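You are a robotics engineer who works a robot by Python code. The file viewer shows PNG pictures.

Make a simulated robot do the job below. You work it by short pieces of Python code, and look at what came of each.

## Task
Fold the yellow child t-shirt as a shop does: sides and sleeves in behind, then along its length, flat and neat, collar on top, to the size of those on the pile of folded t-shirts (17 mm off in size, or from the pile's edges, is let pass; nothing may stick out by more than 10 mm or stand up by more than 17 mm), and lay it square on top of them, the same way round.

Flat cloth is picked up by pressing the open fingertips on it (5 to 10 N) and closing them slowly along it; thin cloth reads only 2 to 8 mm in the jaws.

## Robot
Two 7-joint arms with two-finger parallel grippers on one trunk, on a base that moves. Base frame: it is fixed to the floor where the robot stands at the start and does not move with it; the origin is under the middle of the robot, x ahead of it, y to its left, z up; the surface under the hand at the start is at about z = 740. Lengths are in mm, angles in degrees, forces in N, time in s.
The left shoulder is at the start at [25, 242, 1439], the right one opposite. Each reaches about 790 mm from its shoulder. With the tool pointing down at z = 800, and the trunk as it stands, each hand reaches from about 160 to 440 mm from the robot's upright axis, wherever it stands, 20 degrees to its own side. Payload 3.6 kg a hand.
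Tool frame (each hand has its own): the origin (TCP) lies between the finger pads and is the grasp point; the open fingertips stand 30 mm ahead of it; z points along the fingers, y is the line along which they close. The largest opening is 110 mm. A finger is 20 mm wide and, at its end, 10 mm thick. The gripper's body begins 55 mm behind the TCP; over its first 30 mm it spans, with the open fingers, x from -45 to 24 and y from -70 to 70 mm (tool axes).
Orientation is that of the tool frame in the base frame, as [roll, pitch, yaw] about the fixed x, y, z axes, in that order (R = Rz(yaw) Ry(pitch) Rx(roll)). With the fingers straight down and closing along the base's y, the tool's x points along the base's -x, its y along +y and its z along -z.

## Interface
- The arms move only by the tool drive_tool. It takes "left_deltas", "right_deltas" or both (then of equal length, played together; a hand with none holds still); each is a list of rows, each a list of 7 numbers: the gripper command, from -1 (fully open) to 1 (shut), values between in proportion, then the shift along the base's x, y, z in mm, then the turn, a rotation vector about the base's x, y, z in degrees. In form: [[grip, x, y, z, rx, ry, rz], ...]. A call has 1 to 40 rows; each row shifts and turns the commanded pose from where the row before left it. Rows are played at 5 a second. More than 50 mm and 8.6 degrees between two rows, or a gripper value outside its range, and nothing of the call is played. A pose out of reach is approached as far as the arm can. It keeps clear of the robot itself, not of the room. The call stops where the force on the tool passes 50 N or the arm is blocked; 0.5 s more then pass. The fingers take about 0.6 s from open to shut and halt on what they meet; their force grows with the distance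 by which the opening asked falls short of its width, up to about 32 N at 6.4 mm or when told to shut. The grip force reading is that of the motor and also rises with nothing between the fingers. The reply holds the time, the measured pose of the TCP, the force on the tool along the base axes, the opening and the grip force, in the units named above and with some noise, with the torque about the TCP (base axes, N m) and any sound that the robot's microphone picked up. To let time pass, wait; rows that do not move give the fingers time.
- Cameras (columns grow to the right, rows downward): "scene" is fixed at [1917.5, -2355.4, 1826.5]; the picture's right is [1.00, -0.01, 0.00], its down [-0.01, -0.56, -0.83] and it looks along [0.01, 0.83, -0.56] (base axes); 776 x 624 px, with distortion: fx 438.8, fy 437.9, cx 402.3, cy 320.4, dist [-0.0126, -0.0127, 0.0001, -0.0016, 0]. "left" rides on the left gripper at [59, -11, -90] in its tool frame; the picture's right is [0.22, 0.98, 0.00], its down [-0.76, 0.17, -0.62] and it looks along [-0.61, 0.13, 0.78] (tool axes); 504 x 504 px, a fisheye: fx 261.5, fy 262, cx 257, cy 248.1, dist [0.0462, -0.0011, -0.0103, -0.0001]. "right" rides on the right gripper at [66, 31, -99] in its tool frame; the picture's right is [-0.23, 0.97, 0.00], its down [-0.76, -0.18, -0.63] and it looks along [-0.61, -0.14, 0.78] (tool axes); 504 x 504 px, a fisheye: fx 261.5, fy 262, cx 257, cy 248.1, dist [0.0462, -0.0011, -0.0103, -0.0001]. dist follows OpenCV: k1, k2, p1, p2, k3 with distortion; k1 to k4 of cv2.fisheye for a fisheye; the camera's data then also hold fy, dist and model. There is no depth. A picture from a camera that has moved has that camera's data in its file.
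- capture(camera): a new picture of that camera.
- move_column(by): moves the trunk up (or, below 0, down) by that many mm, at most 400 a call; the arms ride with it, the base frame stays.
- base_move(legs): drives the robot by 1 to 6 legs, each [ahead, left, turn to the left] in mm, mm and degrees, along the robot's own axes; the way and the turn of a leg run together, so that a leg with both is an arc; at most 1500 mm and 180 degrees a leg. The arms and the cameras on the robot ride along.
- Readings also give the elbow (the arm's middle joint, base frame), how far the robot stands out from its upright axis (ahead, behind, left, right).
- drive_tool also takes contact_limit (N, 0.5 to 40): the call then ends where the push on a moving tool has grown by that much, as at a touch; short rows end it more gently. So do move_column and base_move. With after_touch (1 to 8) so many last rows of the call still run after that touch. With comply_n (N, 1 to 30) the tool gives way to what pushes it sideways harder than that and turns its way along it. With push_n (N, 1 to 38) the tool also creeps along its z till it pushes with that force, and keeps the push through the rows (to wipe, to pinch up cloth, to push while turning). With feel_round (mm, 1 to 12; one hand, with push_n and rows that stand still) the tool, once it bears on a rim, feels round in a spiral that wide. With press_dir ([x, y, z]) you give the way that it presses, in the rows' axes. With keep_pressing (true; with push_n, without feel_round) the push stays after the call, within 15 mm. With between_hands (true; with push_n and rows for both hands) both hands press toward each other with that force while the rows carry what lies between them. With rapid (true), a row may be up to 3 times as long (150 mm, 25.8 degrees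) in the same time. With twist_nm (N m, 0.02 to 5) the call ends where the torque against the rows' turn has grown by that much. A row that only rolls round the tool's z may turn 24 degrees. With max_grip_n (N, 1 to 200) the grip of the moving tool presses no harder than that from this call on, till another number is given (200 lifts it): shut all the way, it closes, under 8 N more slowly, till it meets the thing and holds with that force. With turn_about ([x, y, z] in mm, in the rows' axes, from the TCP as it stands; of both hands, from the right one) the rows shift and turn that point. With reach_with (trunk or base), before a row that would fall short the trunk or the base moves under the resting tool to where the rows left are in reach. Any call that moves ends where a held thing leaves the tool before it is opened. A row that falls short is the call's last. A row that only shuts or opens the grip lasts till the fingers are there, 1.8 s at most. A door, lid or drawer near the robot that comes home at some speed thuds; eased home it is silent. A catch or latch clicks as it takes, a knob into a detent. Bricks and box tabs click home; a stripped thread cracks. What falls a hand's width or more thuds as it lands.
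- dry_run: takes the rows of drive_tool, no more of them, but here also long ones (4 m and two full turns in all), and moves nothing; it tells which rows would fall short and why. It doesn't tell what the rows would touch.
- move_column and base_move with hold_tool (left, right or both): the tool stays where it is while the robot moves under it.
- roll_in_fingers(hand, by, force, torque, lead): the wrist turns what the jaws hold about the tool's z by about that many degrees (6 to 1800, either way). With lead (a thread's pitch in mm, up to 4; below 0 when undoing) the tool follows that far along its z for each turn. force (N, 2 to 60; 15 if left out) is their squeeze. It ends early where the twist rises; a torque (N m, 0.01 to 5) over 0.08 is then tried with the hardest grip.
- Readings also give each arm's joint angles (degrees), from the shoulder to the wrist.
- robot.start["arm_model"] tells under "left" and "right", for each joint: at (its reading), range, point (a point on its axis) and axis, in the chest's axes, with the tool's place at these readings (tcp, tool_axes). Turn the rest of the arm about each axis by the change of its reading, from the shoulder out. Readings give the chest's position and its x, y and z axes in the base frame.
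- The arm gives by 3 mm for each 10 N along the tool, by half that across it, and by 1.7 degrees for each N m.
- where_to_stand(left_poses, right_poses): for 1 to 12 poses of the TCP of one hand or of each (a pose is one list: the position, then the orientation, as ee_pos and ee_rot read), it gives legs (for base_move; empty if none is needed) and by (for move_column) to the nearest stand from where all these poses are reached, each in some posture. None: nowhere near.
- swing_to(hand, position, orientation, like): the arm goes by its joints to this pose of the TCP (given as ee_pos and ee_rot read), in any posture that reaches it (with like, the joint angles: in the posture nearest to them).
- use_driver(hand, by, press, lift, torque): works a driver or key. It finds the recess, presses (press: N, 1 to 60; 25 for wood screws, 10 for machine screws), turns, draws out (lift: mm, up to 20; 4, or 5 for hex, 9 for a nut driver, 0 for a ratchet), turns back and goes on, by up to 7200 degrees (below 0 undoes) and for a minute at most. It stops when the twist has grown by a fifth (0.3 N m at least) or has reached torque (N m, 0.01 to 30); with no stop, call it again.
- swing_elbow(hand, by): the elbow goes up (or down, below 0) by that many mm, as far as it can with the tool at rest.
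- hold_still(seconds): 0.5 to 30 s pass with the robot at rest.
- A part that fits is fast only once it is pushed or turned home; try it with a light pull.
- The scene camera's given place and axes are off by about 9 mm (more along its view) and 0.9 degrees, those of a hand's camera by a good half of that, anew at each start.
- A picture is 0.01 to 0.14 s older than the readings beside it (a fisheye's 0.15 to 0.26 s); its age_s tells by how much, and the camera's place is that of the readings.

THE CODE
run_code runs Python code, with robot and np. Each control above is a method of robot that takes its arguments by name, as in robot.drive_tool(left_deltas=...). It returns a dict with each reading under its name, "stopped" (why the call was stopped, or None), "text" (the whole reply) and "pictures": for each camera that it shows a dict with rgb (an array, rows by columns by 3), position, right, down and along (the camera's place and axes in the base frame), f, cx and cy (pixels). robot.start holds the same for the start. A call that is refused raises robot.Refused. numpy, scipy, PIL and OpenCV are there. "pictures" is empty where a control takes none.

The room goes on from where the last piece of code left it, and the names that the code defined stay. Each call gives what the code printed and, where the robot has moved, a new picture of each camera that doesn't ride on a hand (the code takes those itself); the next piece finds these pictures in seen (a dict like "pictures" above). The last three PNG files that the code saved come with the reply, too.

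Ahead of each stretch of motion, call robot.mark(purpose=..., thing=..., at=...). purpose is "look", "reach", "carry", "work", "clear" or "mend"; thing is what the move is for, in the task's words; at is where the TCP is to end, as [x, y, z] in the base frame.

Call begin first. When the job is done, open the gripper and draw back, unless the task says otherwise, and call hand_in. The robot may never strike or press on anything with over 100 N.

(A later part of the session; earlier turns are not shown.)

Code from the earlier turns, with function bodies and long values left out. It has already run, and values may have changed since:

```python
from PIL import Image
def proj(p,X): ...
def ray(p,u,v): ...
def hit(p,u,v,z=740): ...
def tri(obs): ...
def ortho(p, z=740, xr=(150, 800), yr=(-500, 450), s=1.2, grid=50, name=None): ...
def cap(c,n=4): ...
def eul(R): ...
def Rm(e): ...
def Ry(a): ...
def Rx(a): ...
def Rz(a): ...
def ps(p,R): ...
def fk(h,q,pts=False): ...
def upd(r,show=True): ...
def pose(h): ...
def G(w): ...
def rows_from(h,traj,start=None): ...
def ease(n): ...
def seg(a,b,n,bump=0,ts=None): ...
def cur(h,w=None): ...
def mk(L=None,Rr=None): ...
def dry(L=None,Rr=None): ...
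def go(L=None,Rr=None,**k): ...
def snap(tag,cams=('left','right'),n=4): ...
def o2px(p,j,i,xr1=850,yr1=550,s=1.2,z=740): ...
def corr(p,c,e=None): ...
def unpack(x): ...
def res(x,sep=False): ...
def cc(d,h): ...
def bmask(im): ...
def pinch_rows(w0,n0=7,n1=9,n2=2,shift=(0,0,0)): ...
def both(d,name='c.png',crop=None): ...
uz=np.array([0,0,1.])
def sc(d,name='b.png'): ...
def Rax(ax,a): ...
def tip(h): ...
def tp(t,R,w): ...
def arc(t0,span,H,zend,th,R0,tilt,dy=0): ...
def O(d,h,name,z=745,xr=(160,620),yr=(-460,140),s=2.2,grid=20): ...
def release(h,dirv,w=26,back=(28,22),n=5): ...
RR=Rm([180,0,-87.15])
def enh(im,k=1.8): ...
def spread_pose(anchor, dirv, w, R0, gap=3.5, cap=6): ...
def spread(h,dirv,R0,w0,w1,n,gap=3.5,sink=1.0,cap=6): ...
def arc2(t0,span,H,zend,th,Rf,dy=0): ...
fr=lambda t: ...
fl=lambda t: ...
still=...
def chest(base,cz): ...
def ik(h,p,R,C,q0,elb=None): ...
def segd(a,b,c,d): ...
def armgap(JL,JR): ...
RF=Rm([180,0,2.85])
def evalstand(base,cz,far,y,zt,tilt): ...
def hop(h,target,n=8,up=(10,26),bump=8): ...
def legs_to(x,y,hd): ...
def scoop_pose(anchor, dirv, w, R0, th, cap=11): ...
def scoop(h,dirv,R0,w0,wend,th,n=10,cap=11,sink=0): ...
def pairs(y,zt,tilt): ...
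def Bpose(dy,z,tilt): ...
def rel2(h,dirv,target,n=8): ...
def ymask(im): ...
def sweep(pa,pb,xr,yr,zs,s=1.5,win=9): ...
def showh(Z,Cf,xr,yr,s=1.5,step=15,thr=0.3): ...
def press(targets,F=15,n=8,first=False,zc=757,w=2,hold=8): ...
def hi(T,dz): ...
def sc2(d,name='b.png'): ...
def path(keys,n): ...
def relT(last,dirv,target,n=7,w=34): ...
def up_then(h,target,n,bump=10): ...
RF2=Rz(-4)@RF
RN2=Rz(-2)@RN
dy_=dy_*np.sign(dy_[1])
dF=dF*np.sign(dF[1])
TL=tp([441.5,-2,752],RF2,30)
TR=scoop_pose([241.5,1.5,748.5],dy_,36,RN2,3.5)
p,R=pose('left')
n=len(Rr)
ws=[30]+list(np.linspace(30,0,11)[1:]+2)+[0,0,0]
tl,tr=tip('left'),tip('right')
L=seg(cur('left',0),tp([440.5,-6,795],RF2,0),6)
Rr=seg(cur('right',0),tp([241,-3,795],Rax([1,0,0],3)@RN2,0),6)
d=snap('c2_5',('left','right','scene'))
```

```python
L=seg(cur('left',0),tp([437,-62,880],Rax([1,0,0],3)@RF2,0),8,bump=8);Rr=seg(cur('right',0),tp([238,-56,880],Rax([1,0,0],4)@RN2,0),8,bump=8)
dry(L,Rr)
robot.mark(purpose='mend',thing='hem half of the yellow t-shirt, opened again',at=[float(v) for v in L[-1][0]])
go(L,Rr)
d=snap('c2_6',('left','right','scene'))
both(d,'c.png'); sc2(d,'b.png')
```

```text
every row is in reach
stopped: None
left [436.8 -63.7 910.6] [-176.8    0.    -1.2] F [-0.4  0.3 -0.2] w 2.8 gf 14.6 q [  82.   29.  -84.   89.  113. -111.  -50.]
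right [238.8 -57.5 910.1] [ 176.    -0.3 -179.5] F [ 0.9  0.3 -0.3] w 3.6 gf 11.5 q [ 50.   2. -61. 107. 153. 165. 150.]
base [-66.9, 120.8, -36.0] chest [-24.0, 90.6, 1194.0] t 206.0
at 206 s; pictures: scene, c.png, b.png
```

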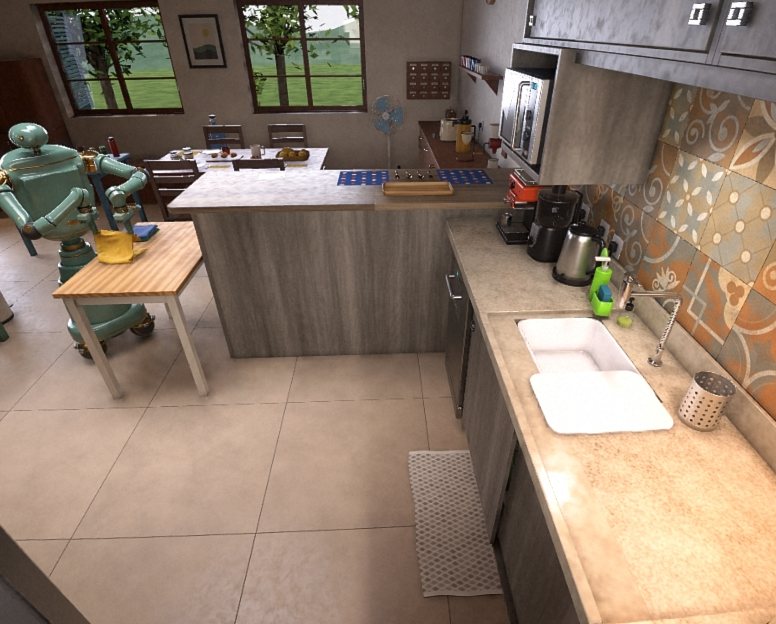

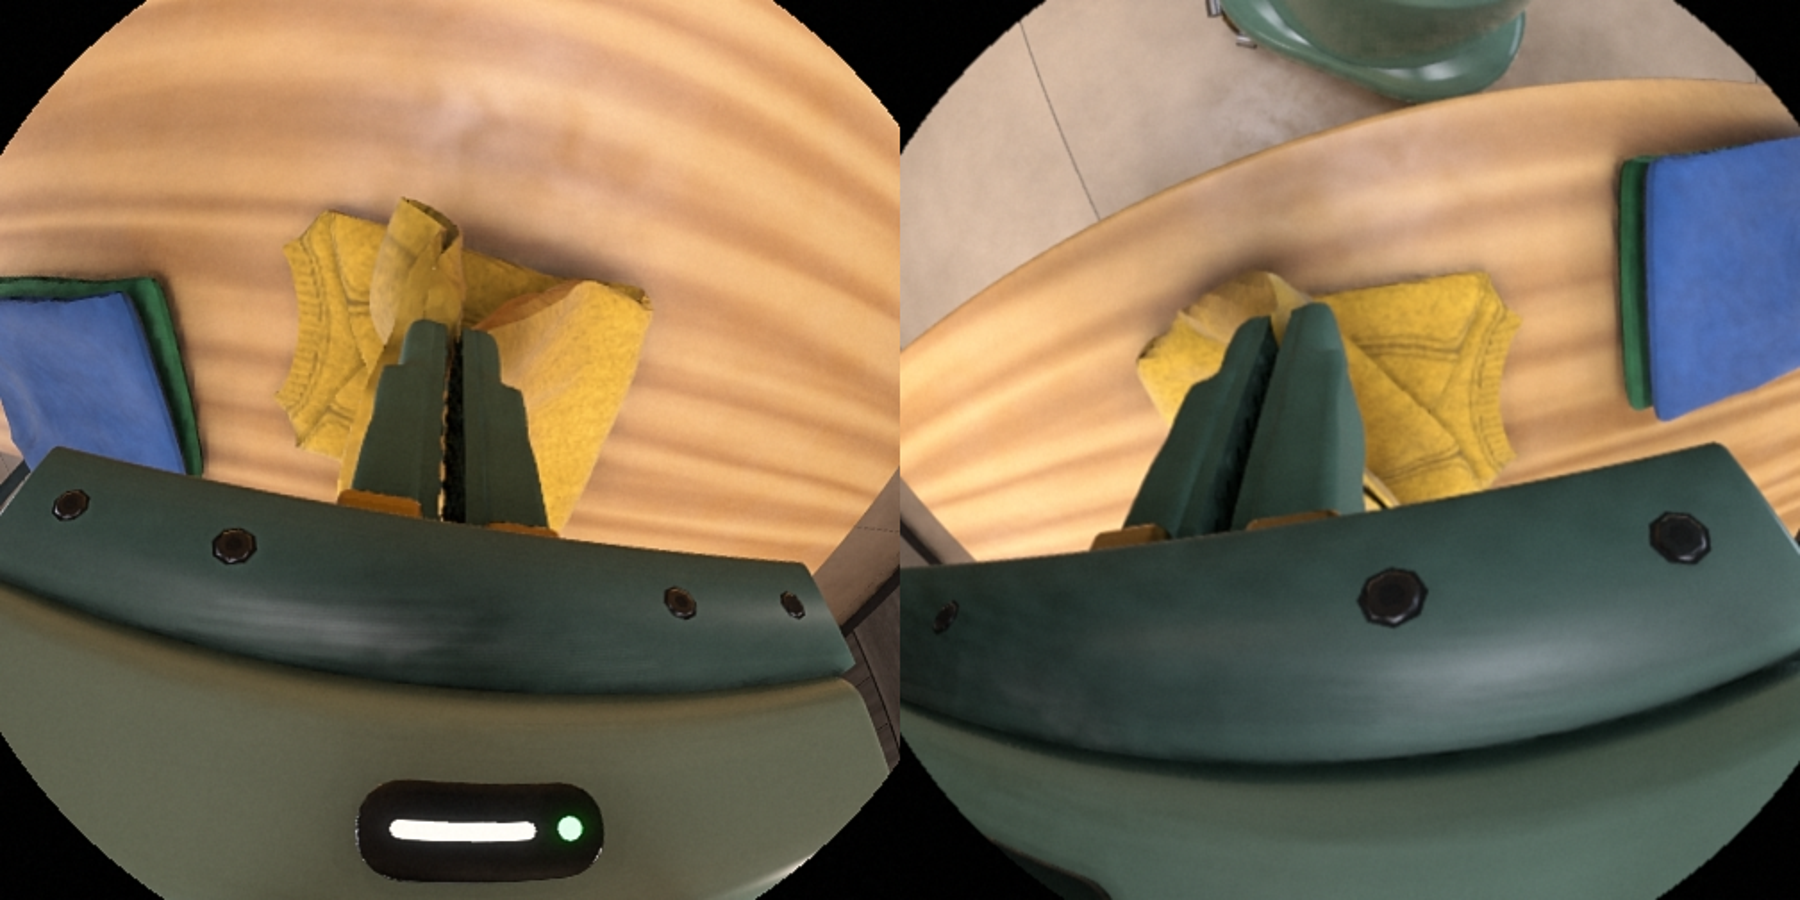

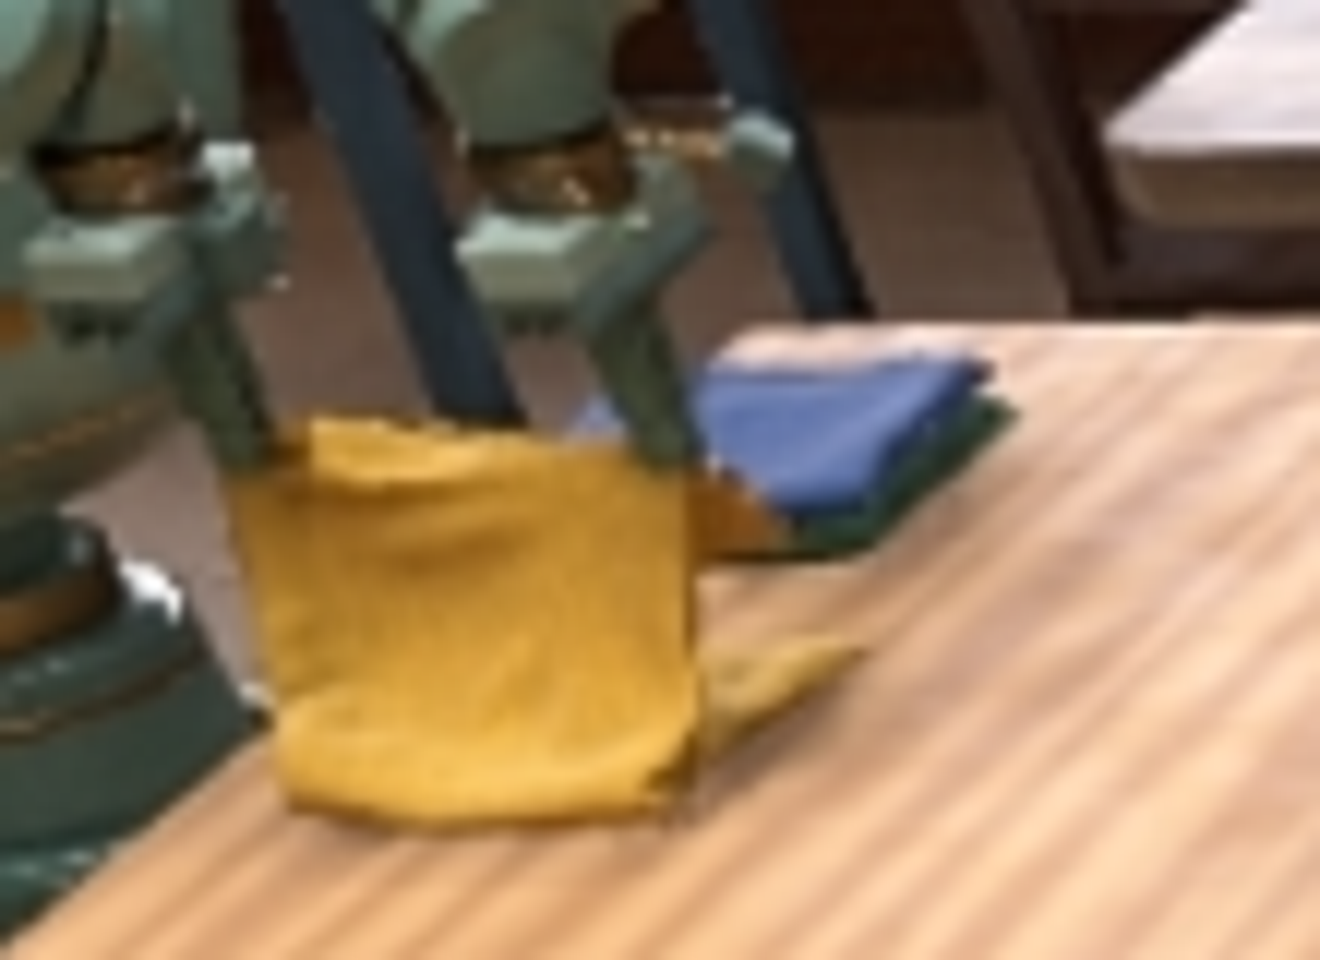

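```python
robot.mark(purpose='mend',thing='hem half of the yellow t-shirt, opened again',at=[437,-305,910])
r=upd(robot.base_move(legs=legs_to(-66,-122,-36)))
d=snap('c2_7',('left','right','scene'))
both(d,'c.png'); Image.fromarray(d['scene']['rgb'][205:295,55:185]).resize((1300,900),Image.BICUBIC).save('b.png')
```

```text
stopped: None
left [ 434.6 -304.7  911. ] [-176.8    0.    -1.4] F [-0.8  0.5 -0.2] w 2.8 gf 14.0 q [  82.   29.  -84.   89.  113. -111.  -50.]
right [ 235.8 -297.7  909.8] [ 176.1   -0.3 -179.7] F [ 0.9  0.4 -0.5] w 3.6 gf 12.1 q [ 50.   2. -61. 107. 153. 165. 150.]
base [-68.5, -122.4, -36.3] chest [-25.8, -148.6, 1194.1] t 208.5
at 209 s; pictures: scene, c.png, b.png
```

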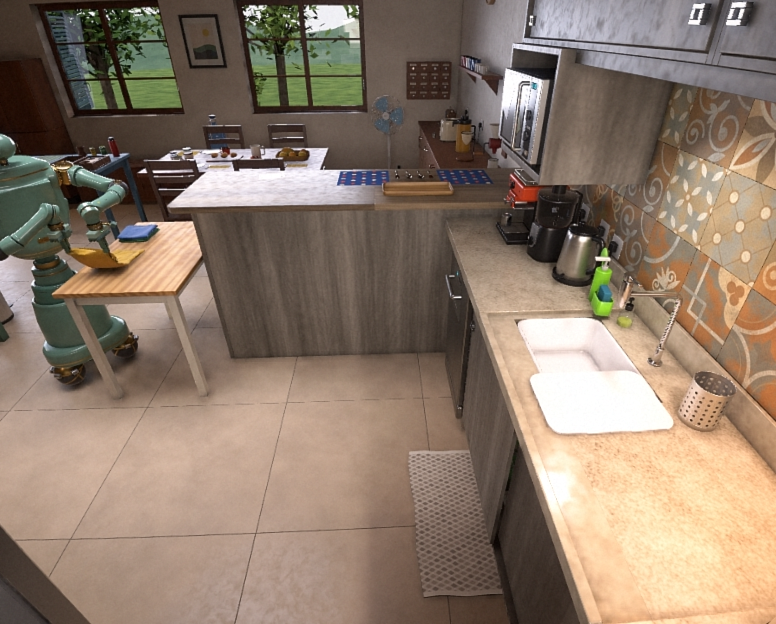

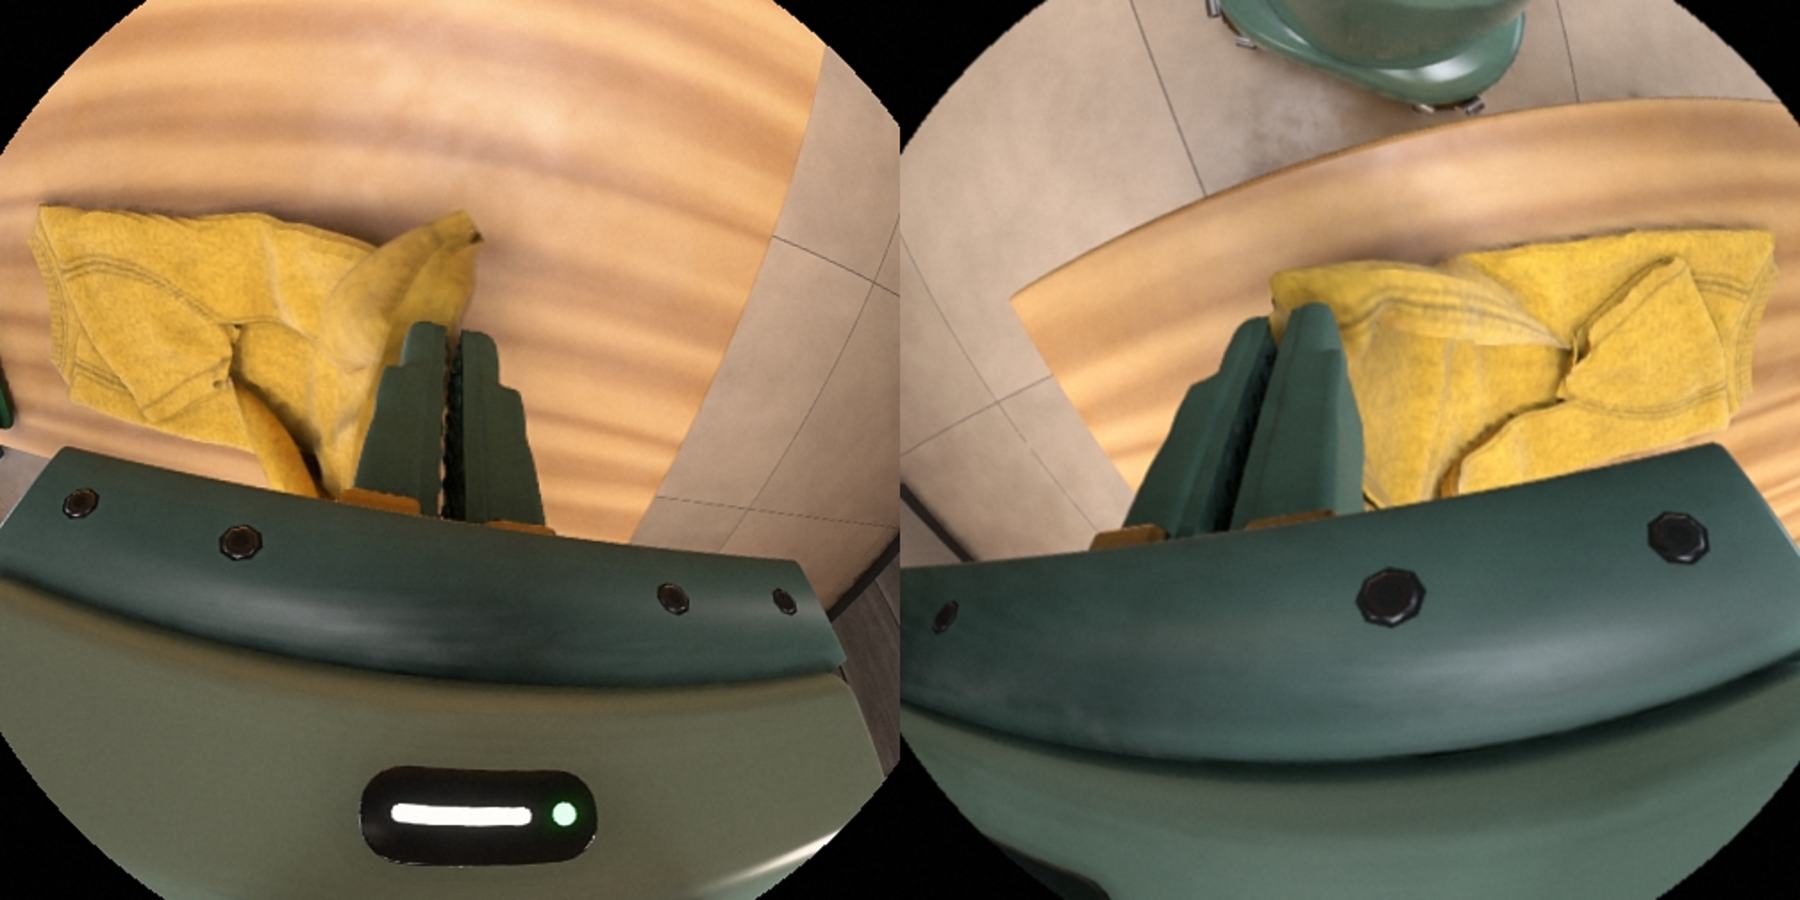

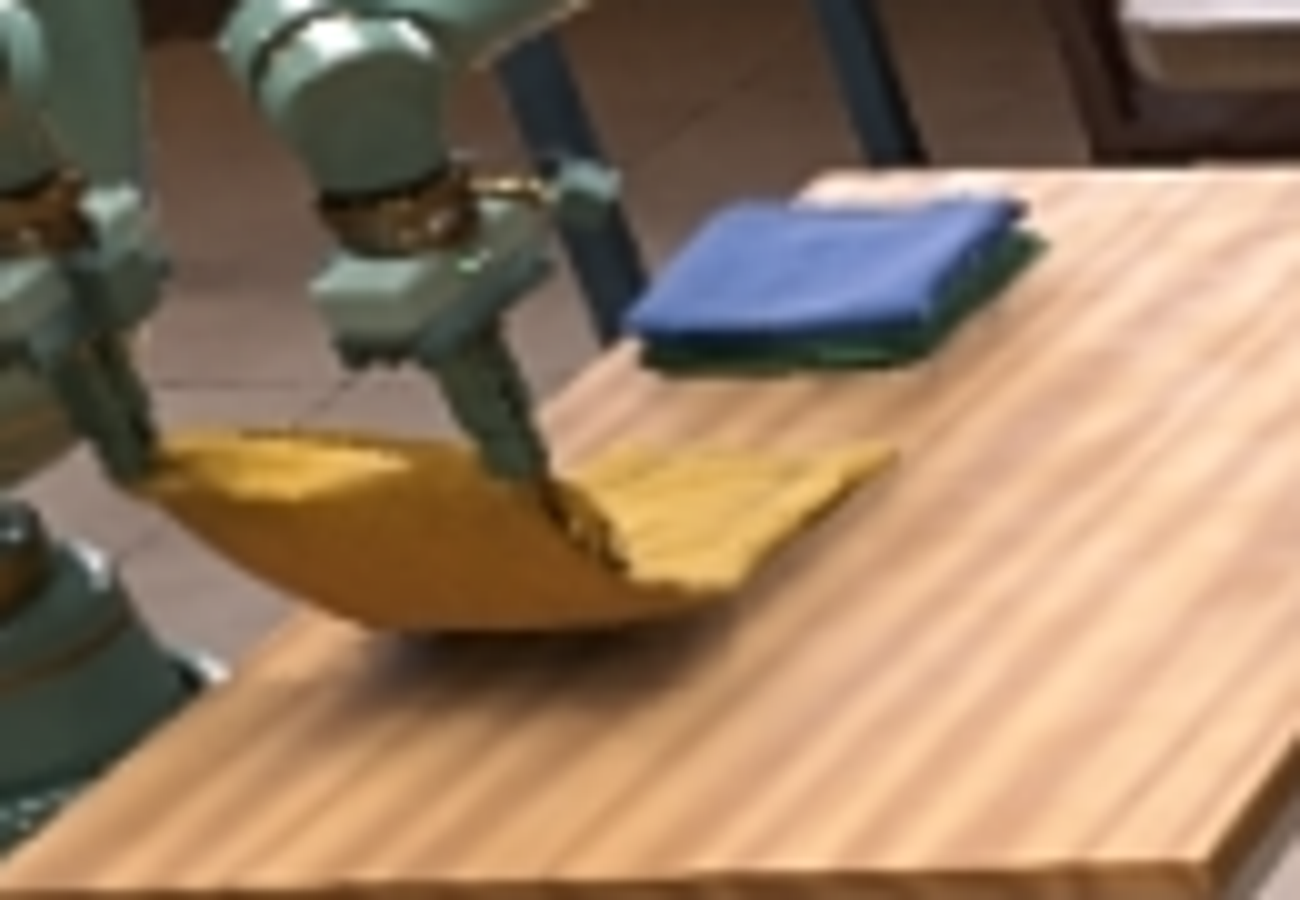

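```python
a=O(d,'left',None,z=748,xr=(180,520),yr=(-300,80),s=2.3);b=O(d,'right',None,z=748,xr=(180,520),yr=(-300,80),s=2.3)
Image.fromarray(np.hstack([np.array(a),np.array(b)])).save('a.png')
print(tip('left'),tip('right'))
def arc(h,keys,R0,n,w=0):
    P=path(keys,n);return [tp(k[:3],Rax([1,0,0],k[3])@Rz(k[4])@R0,w) for k in P]
tl,tr=tip('left'),tip('right')
L=arc('left',[[*tl,3,0],[436,-345,835,12,1],[440,-372,785,22,2],[443,-384,755,26,3]],RF2,11)
Rr=arc('right',[[*tr,4,0],[238,-346,835,10,1],[242,-380,785,20,2],[246,-396,755,26,3]],RN2,11)
dry(L,Rr)
```

```text
[ 434.6 -303.   881. ] [ 235.6 -295.7  879.9]
left hand would fall short: row 8, 9, 10, 11 (row 8: the arm is stretched; short by 5.0 mm and 1.0 degrees; the last pose is in reach with the trunk moved by -150.0 mm; with reach_with the robot looks for a place from which the rows are in reach)
at 209 s; pictures: scene, a.png
```

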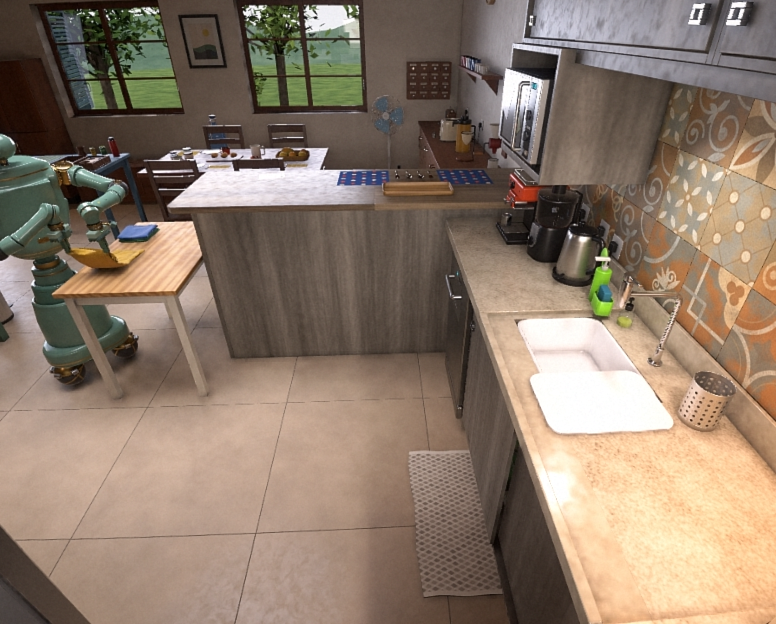

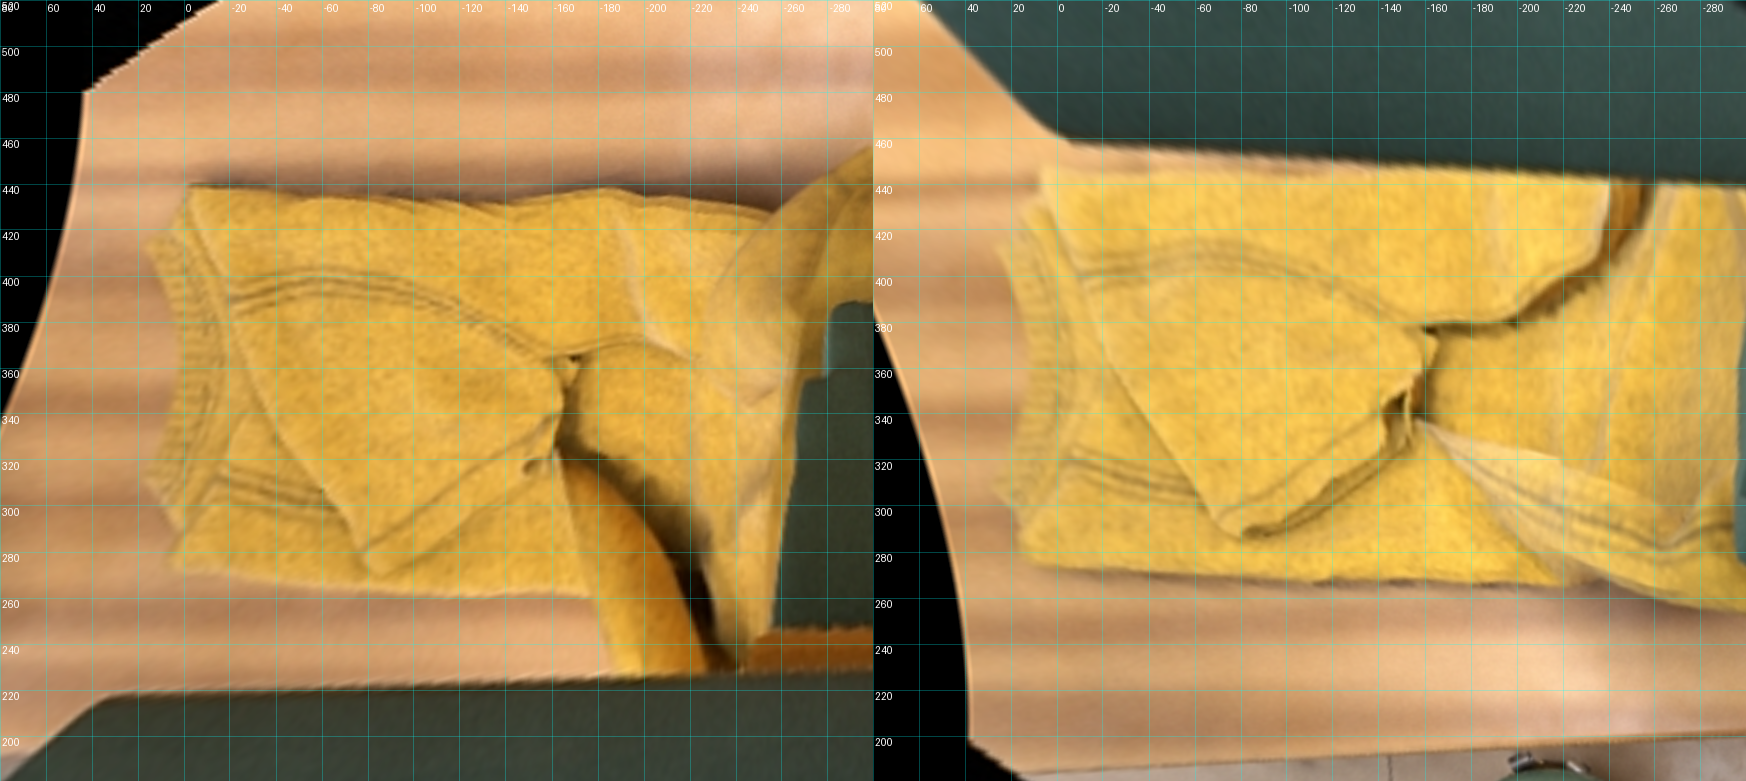

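```python
L=arc('left',[[*tl,3,0],[433,-345,832,8,0.5],[431,-372,785,11,1],[430,-384,754,12,1.5]],RF2,10)
Rr=arc('right',[[*tr,4,0],[234,-343,834,10,0.5],[233,-376,785,20,1],[232,-392,754,26,1.5]],RN2,10)
t=robot.dry_run(**mk(L,Rr))['text'];print(t)
if t.startswith('every'):
    robot.mark(purpose='mend',thing='hem half of the yellow t-shirt, laid open',at=[float(v) for v in L[-1][0]])
    go(L,Rr)
    d=snap('c2_8',('left','right','scene'))
    both(d,'c.png'); 
    def sc3(d,name='b.png'): Image.fromarray(d['scene']['rgb'][215:305,50:180]).resize((1300,900),Image.BICUBIC).save(name)
    sc3(d)
```

```text
every row is in reach
stopped: None
left [ 430.1 -390.4  783.4] [-167.9    0.2    0.4] F [-0.2  0.   0.2] w 2.8 gf 14.2 q [  74.   -4.  -86.   31.  100. -101.  -74.]
right [ 231.7 -405.7  780.5] [ 153.9    0.9 -178. ] F [ 0.6  0.6 -0.6] w 3.4 gf 11.6 q [ 26.  -3. -19.  88. 152. 145. 112.]
base [-68.5, -122.2, -36.3] chest [-25.8, -149.5, 1193.9] t 211.3
at 211 s; pictures: scene, c.png, b.png
```

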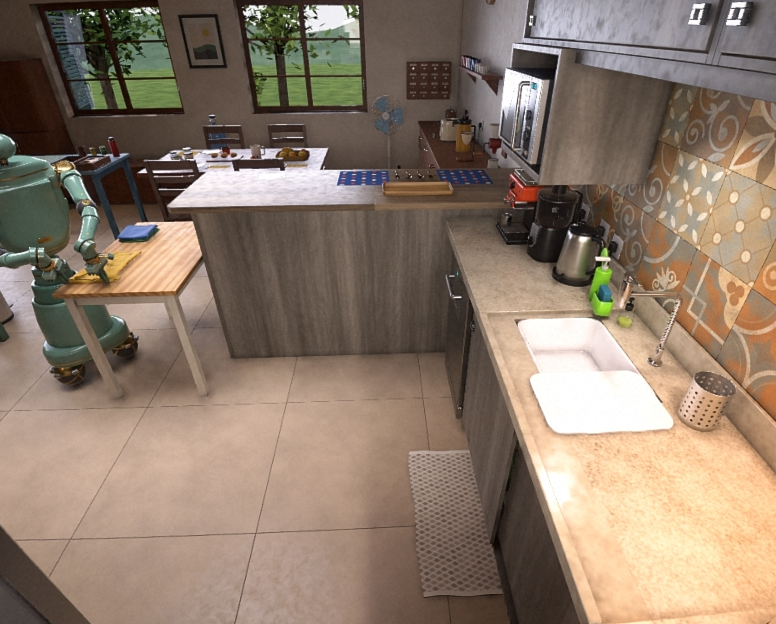

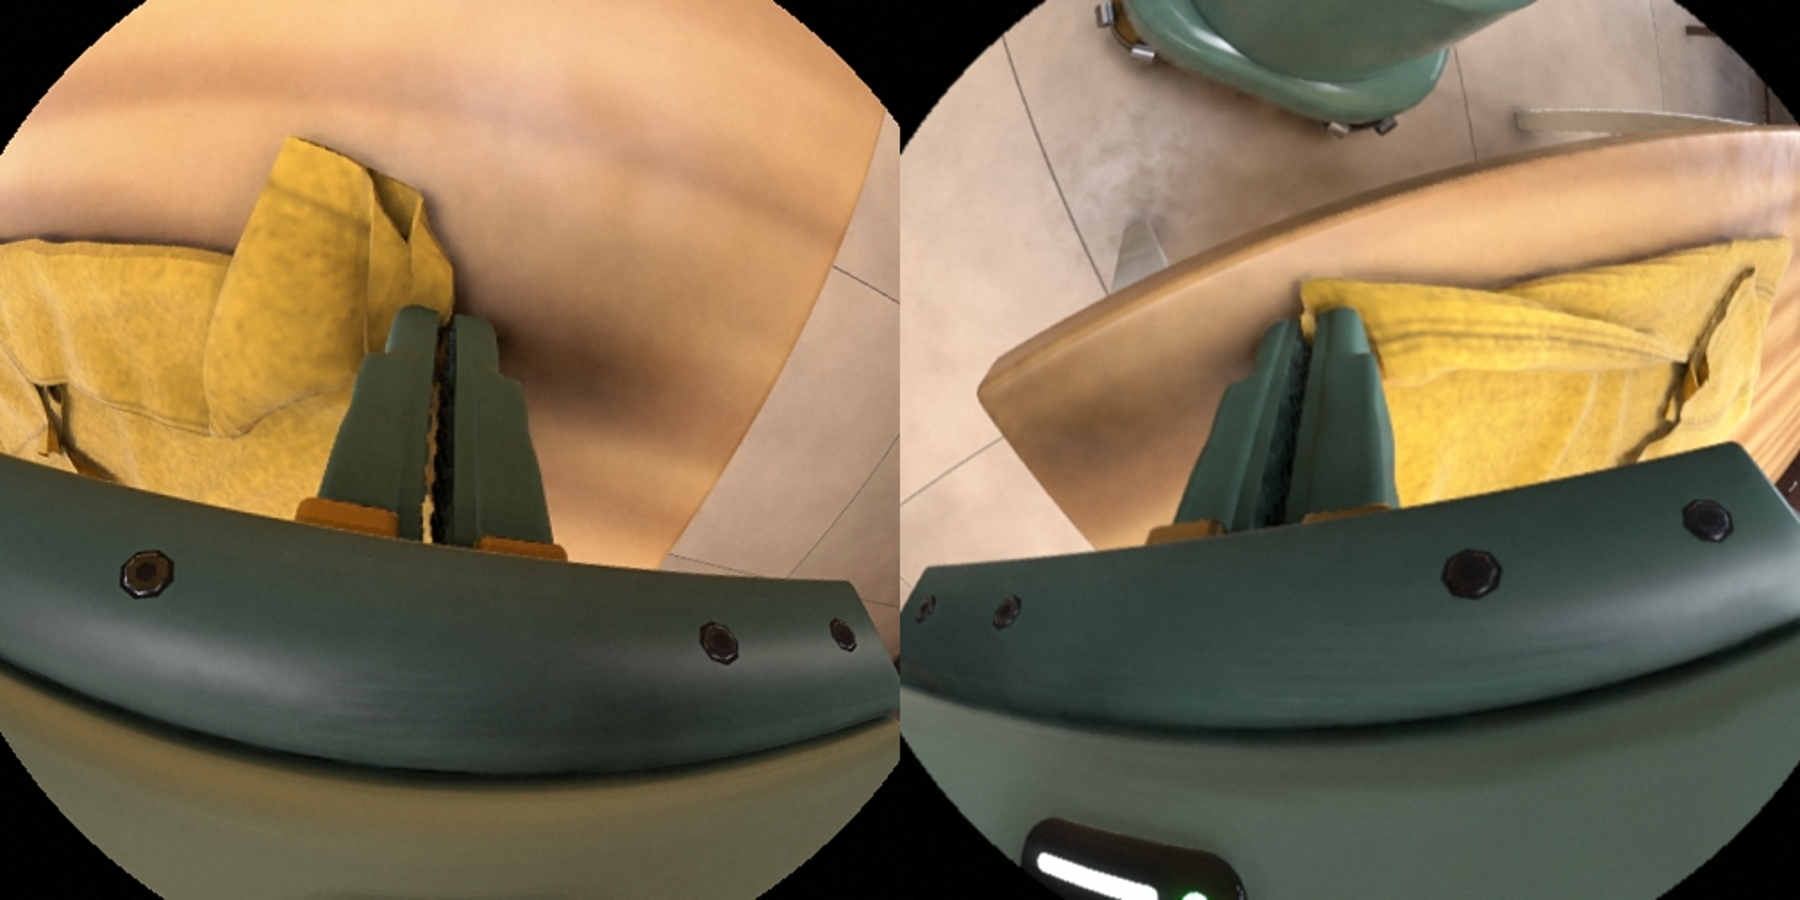

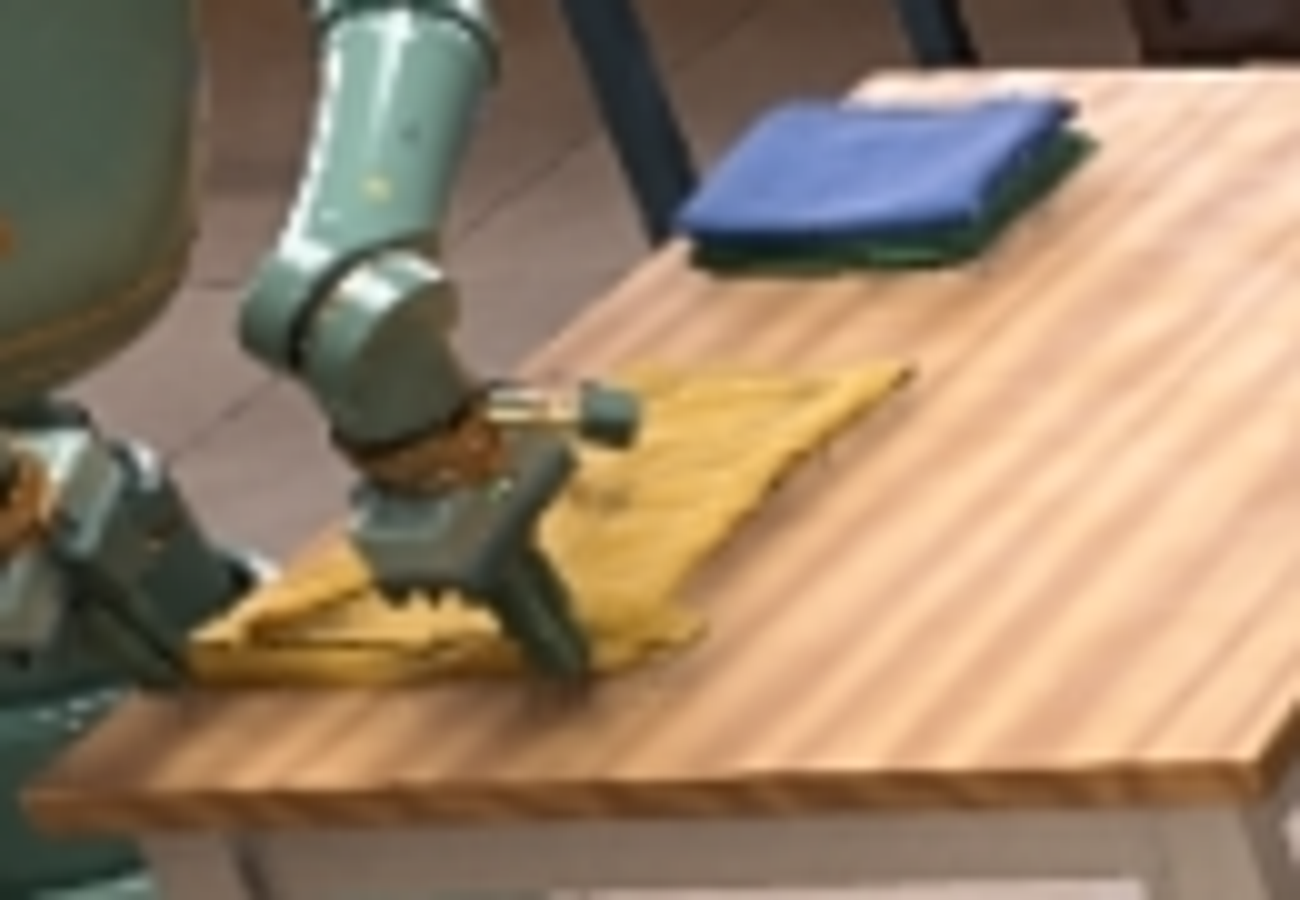

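```python
tl,tr=tip('left'),tip('right')
def Rl(a,yw=1.5): return Rax([1,0,0],a)@Rz(yw)@RF2
def Rn(a,yw=1.5): return Rax([1,0,0],a)@Rz(yw)@RN2
L=[tp(tl+[0,-1,0],Rl(11),12),tp(tl+[0,-8,-1],Rl(9),24),tp(tl+[0,-22,-1],Rl(6),24),tp(tl+[0,-38,2],Rl(3),24),tp(tl+[0,-46,14],Rl(1),24),tp(tl+[2,-44,36],Rl(0),24)]
L+=seg(L[-1],tp([452,-385,850],Rl(0),30),6)
Rr=[tp(tr+[0,-1,0],Rn(26),12),tp(tr+[0,-6,0],Rn(25),24),tp(tr+[0,-18,0],Rn(22),24),tp(tr+[0,-32,3],Rn(18),24),tp(tr+[0,-42,15],Rn(13),24),tp(tr+[2,-42,36],Rn(8),24)]
Rr+=seg(Rr[-1],tp([252,-400,850],Rn(0),30),6)
t=robot.dry_run(**mk(L,Rr))['text'];print(t)
if t.startswith('every'):
    robot.mark(purpose='clear',thing='hem of the yellow t-shirt',at=[float(v) for v in L[-1][0]])
    go(L,Rr)
    d=snap('c2_9',('left','right','scene'))
    both(d,'c.png');sc3(d)
    a=O(d,'left',None,z=748,xr=(180,540),yr=(-480,-120),s=2.4);b=O(d,'right',None,z=748,xr=(180,540),yr=(-480,-120),s=2.4)
    Image.fromarray(np.hstack([np.array(a),np.array(b)])).save('a.png')
```

```text
every row is in reach
stopped: None
left [ 452.  -385.8  878.9] [179.9  -0.2   0.3] F [-0.4  0.  -0.3] w 29.7 gf 0.1 q [  81.   14.  -83.   64.  106. -102.  -62.]
right [ 252.4 -400.   880.2] [ 180.     0.2 -177.6] F [ 0.4  0.4 -0.1] w 30.5 gf 0.1 q [ 45.   7. -49. 102. 141. 165. 126.]
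base [-68.5, -122.2, -36.3] chest [-25.7, -149.5, 1193.9] t 214.5
at 215 s; pictures: scene, c.png, b.png, a.png
```

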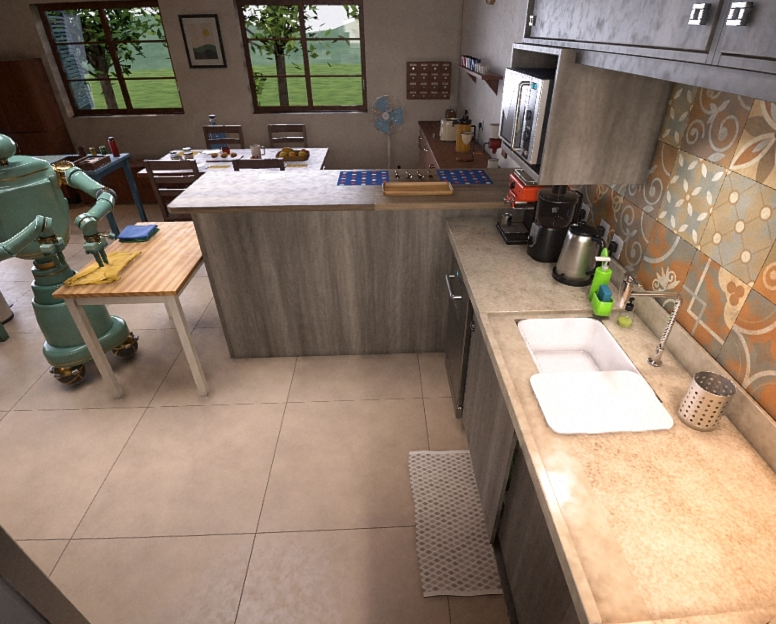

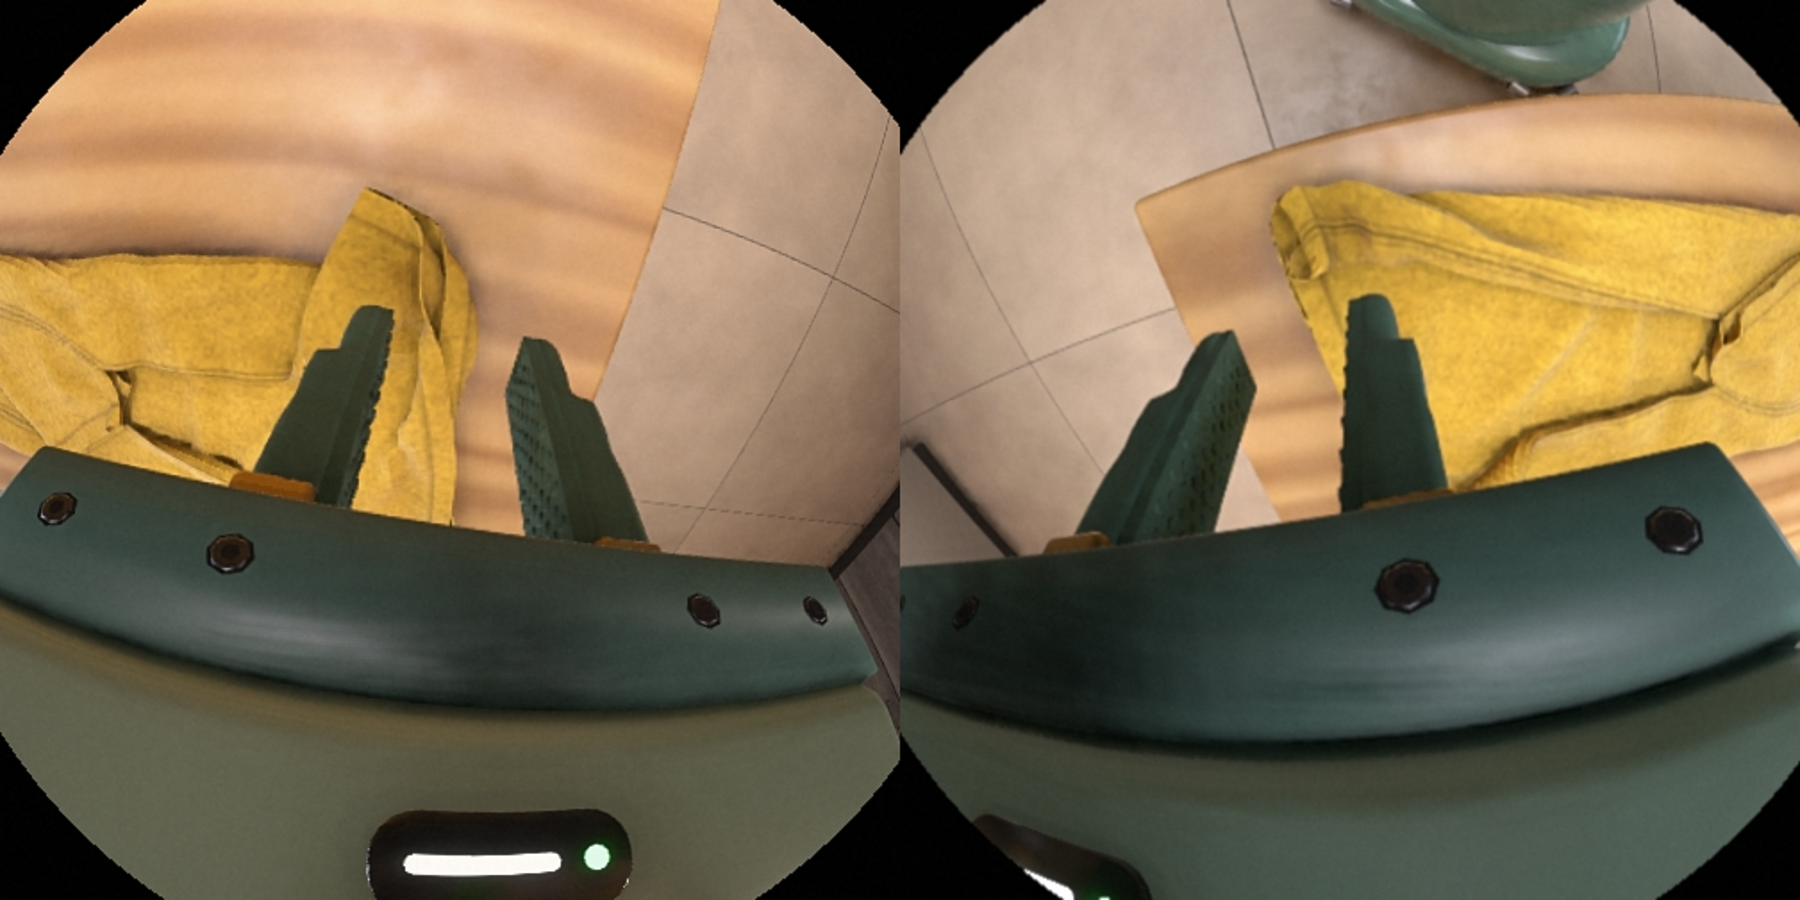

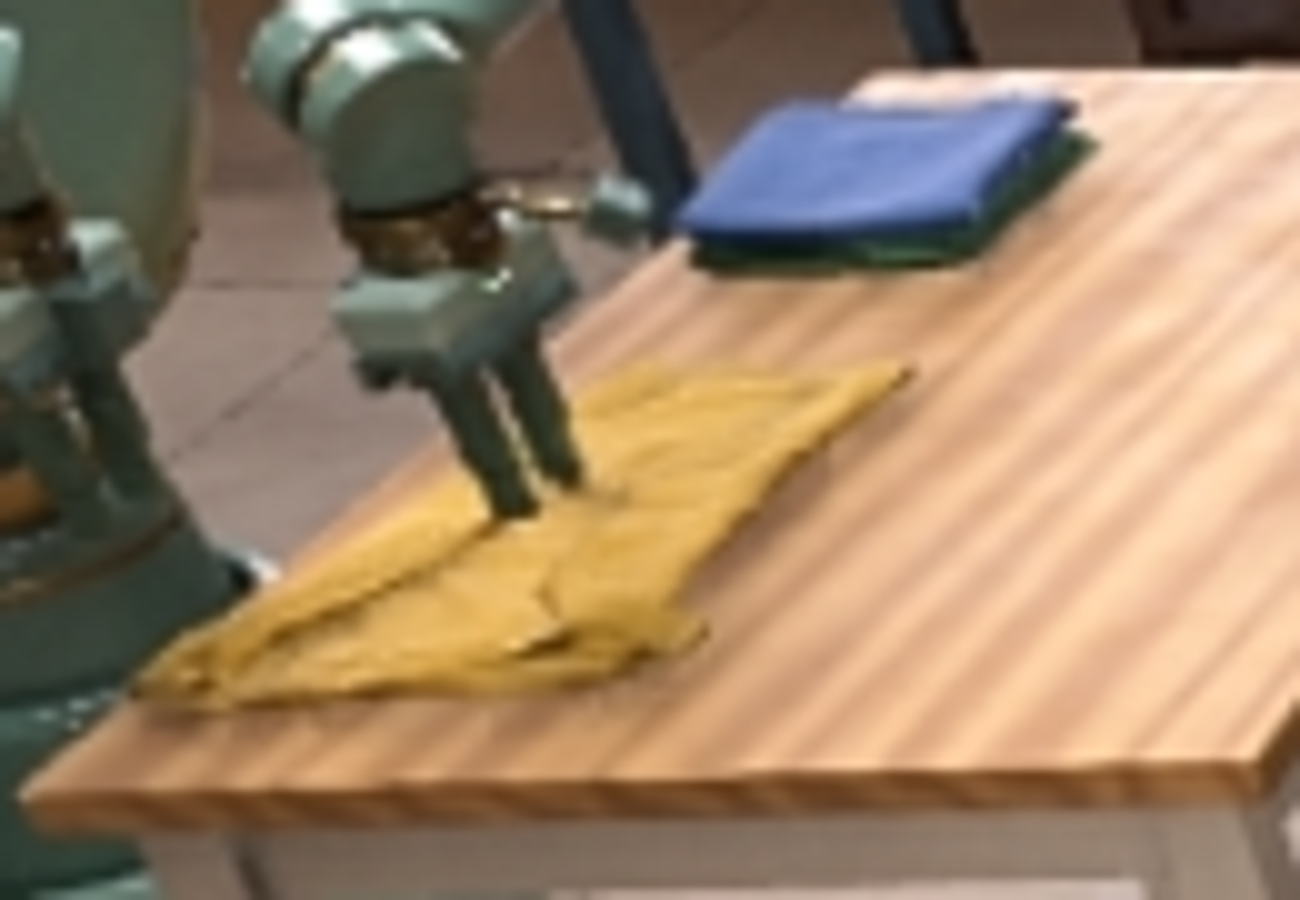

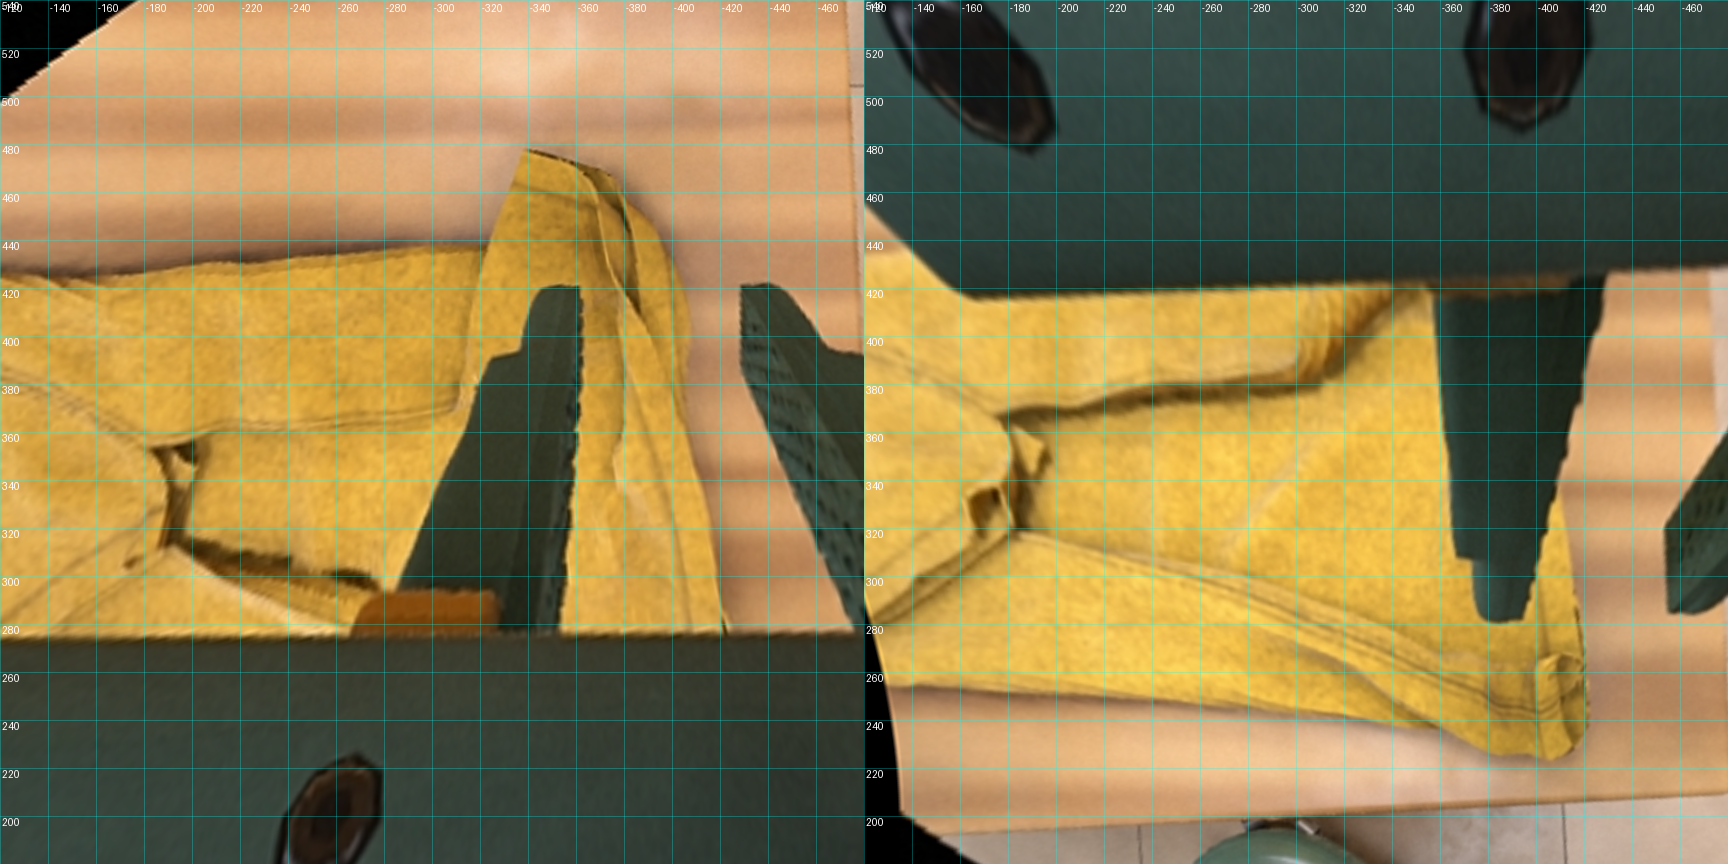

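```python
RFa=Rz(-15-2.85)@RF;RRa=Rz(-3)@RR
robot.mark(purpose='mend',thing='side flaps of the yellow t-shirt at the hem',at=[464,-345,820])
r=upd(robot.base_move(legs=legs_to(-58,-192,-36),hold_tool='both'))
L=seg(cur('left'),tp([463,-347,792],RFa,34),15);Rr=seg(cur('right'),tp([245,-396,795],RRa,34),15)
t=robot.dry_run(**mk(L,Rr))['text'];print(t)
if t.startswith('every'):
    go(L,Rr)
    d=snap('c2_10',('left','right','scene'))
    both(d,'c.png');sc3(d)
    a=O(d,'left',None,z=750,xr=(360,520),yr=(-440,-280),s=5,grid=10);b=O(d,'right',None,z=752,xr=(190,350),yr=(-460,-300),s=5,grid=10)
    Image.fromarray(np.hstack([np.array(a),np.array(b)])).save('a.png')
```

```text
stopped: None
left [ 453.2 -386.7  879.1] [179.9  -0.2   0.1] F [-0.2 -0.2 -0.1] w 29.7 gf 0.1 q [  79.   28.  -84.   85.  106. -103.  -55.]
right [ 253.4 -400.   880.1] [ 179.9    0.3 -177.4] F [ 0.6  0.2 -0.2] w 30.5 gf 0.0 q [ 46.   3. -58. 105. 143. 165. 138.]
base [-53.8, -191.3, -36.1] chest [-13.9, -219.8, 1193.8] t 216.8
every row is in reach
stopped: None
left [ 463.2 -346.9  821.9] [180.    0.1 -14.8] F [-0.5  0.   0. ] w 33.9 gf 0.2 q [ 71.  33. -83.  86.  98. -97. -76.]
right [ 245.3 -396.5  824.5] [179.9   0.1 -90.1] F [ 0.6 -0.2 -0.1] w 33.3 gf 0.0 q [ 39.   4. -60. 102. 153. 146.  63.]
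base [-53.9, -191.1, -36.1] chest [-14.0, -219.6, 1193.5] t 220.4
at 220 s; pictures: scene, c.png, b.png, a.png
```

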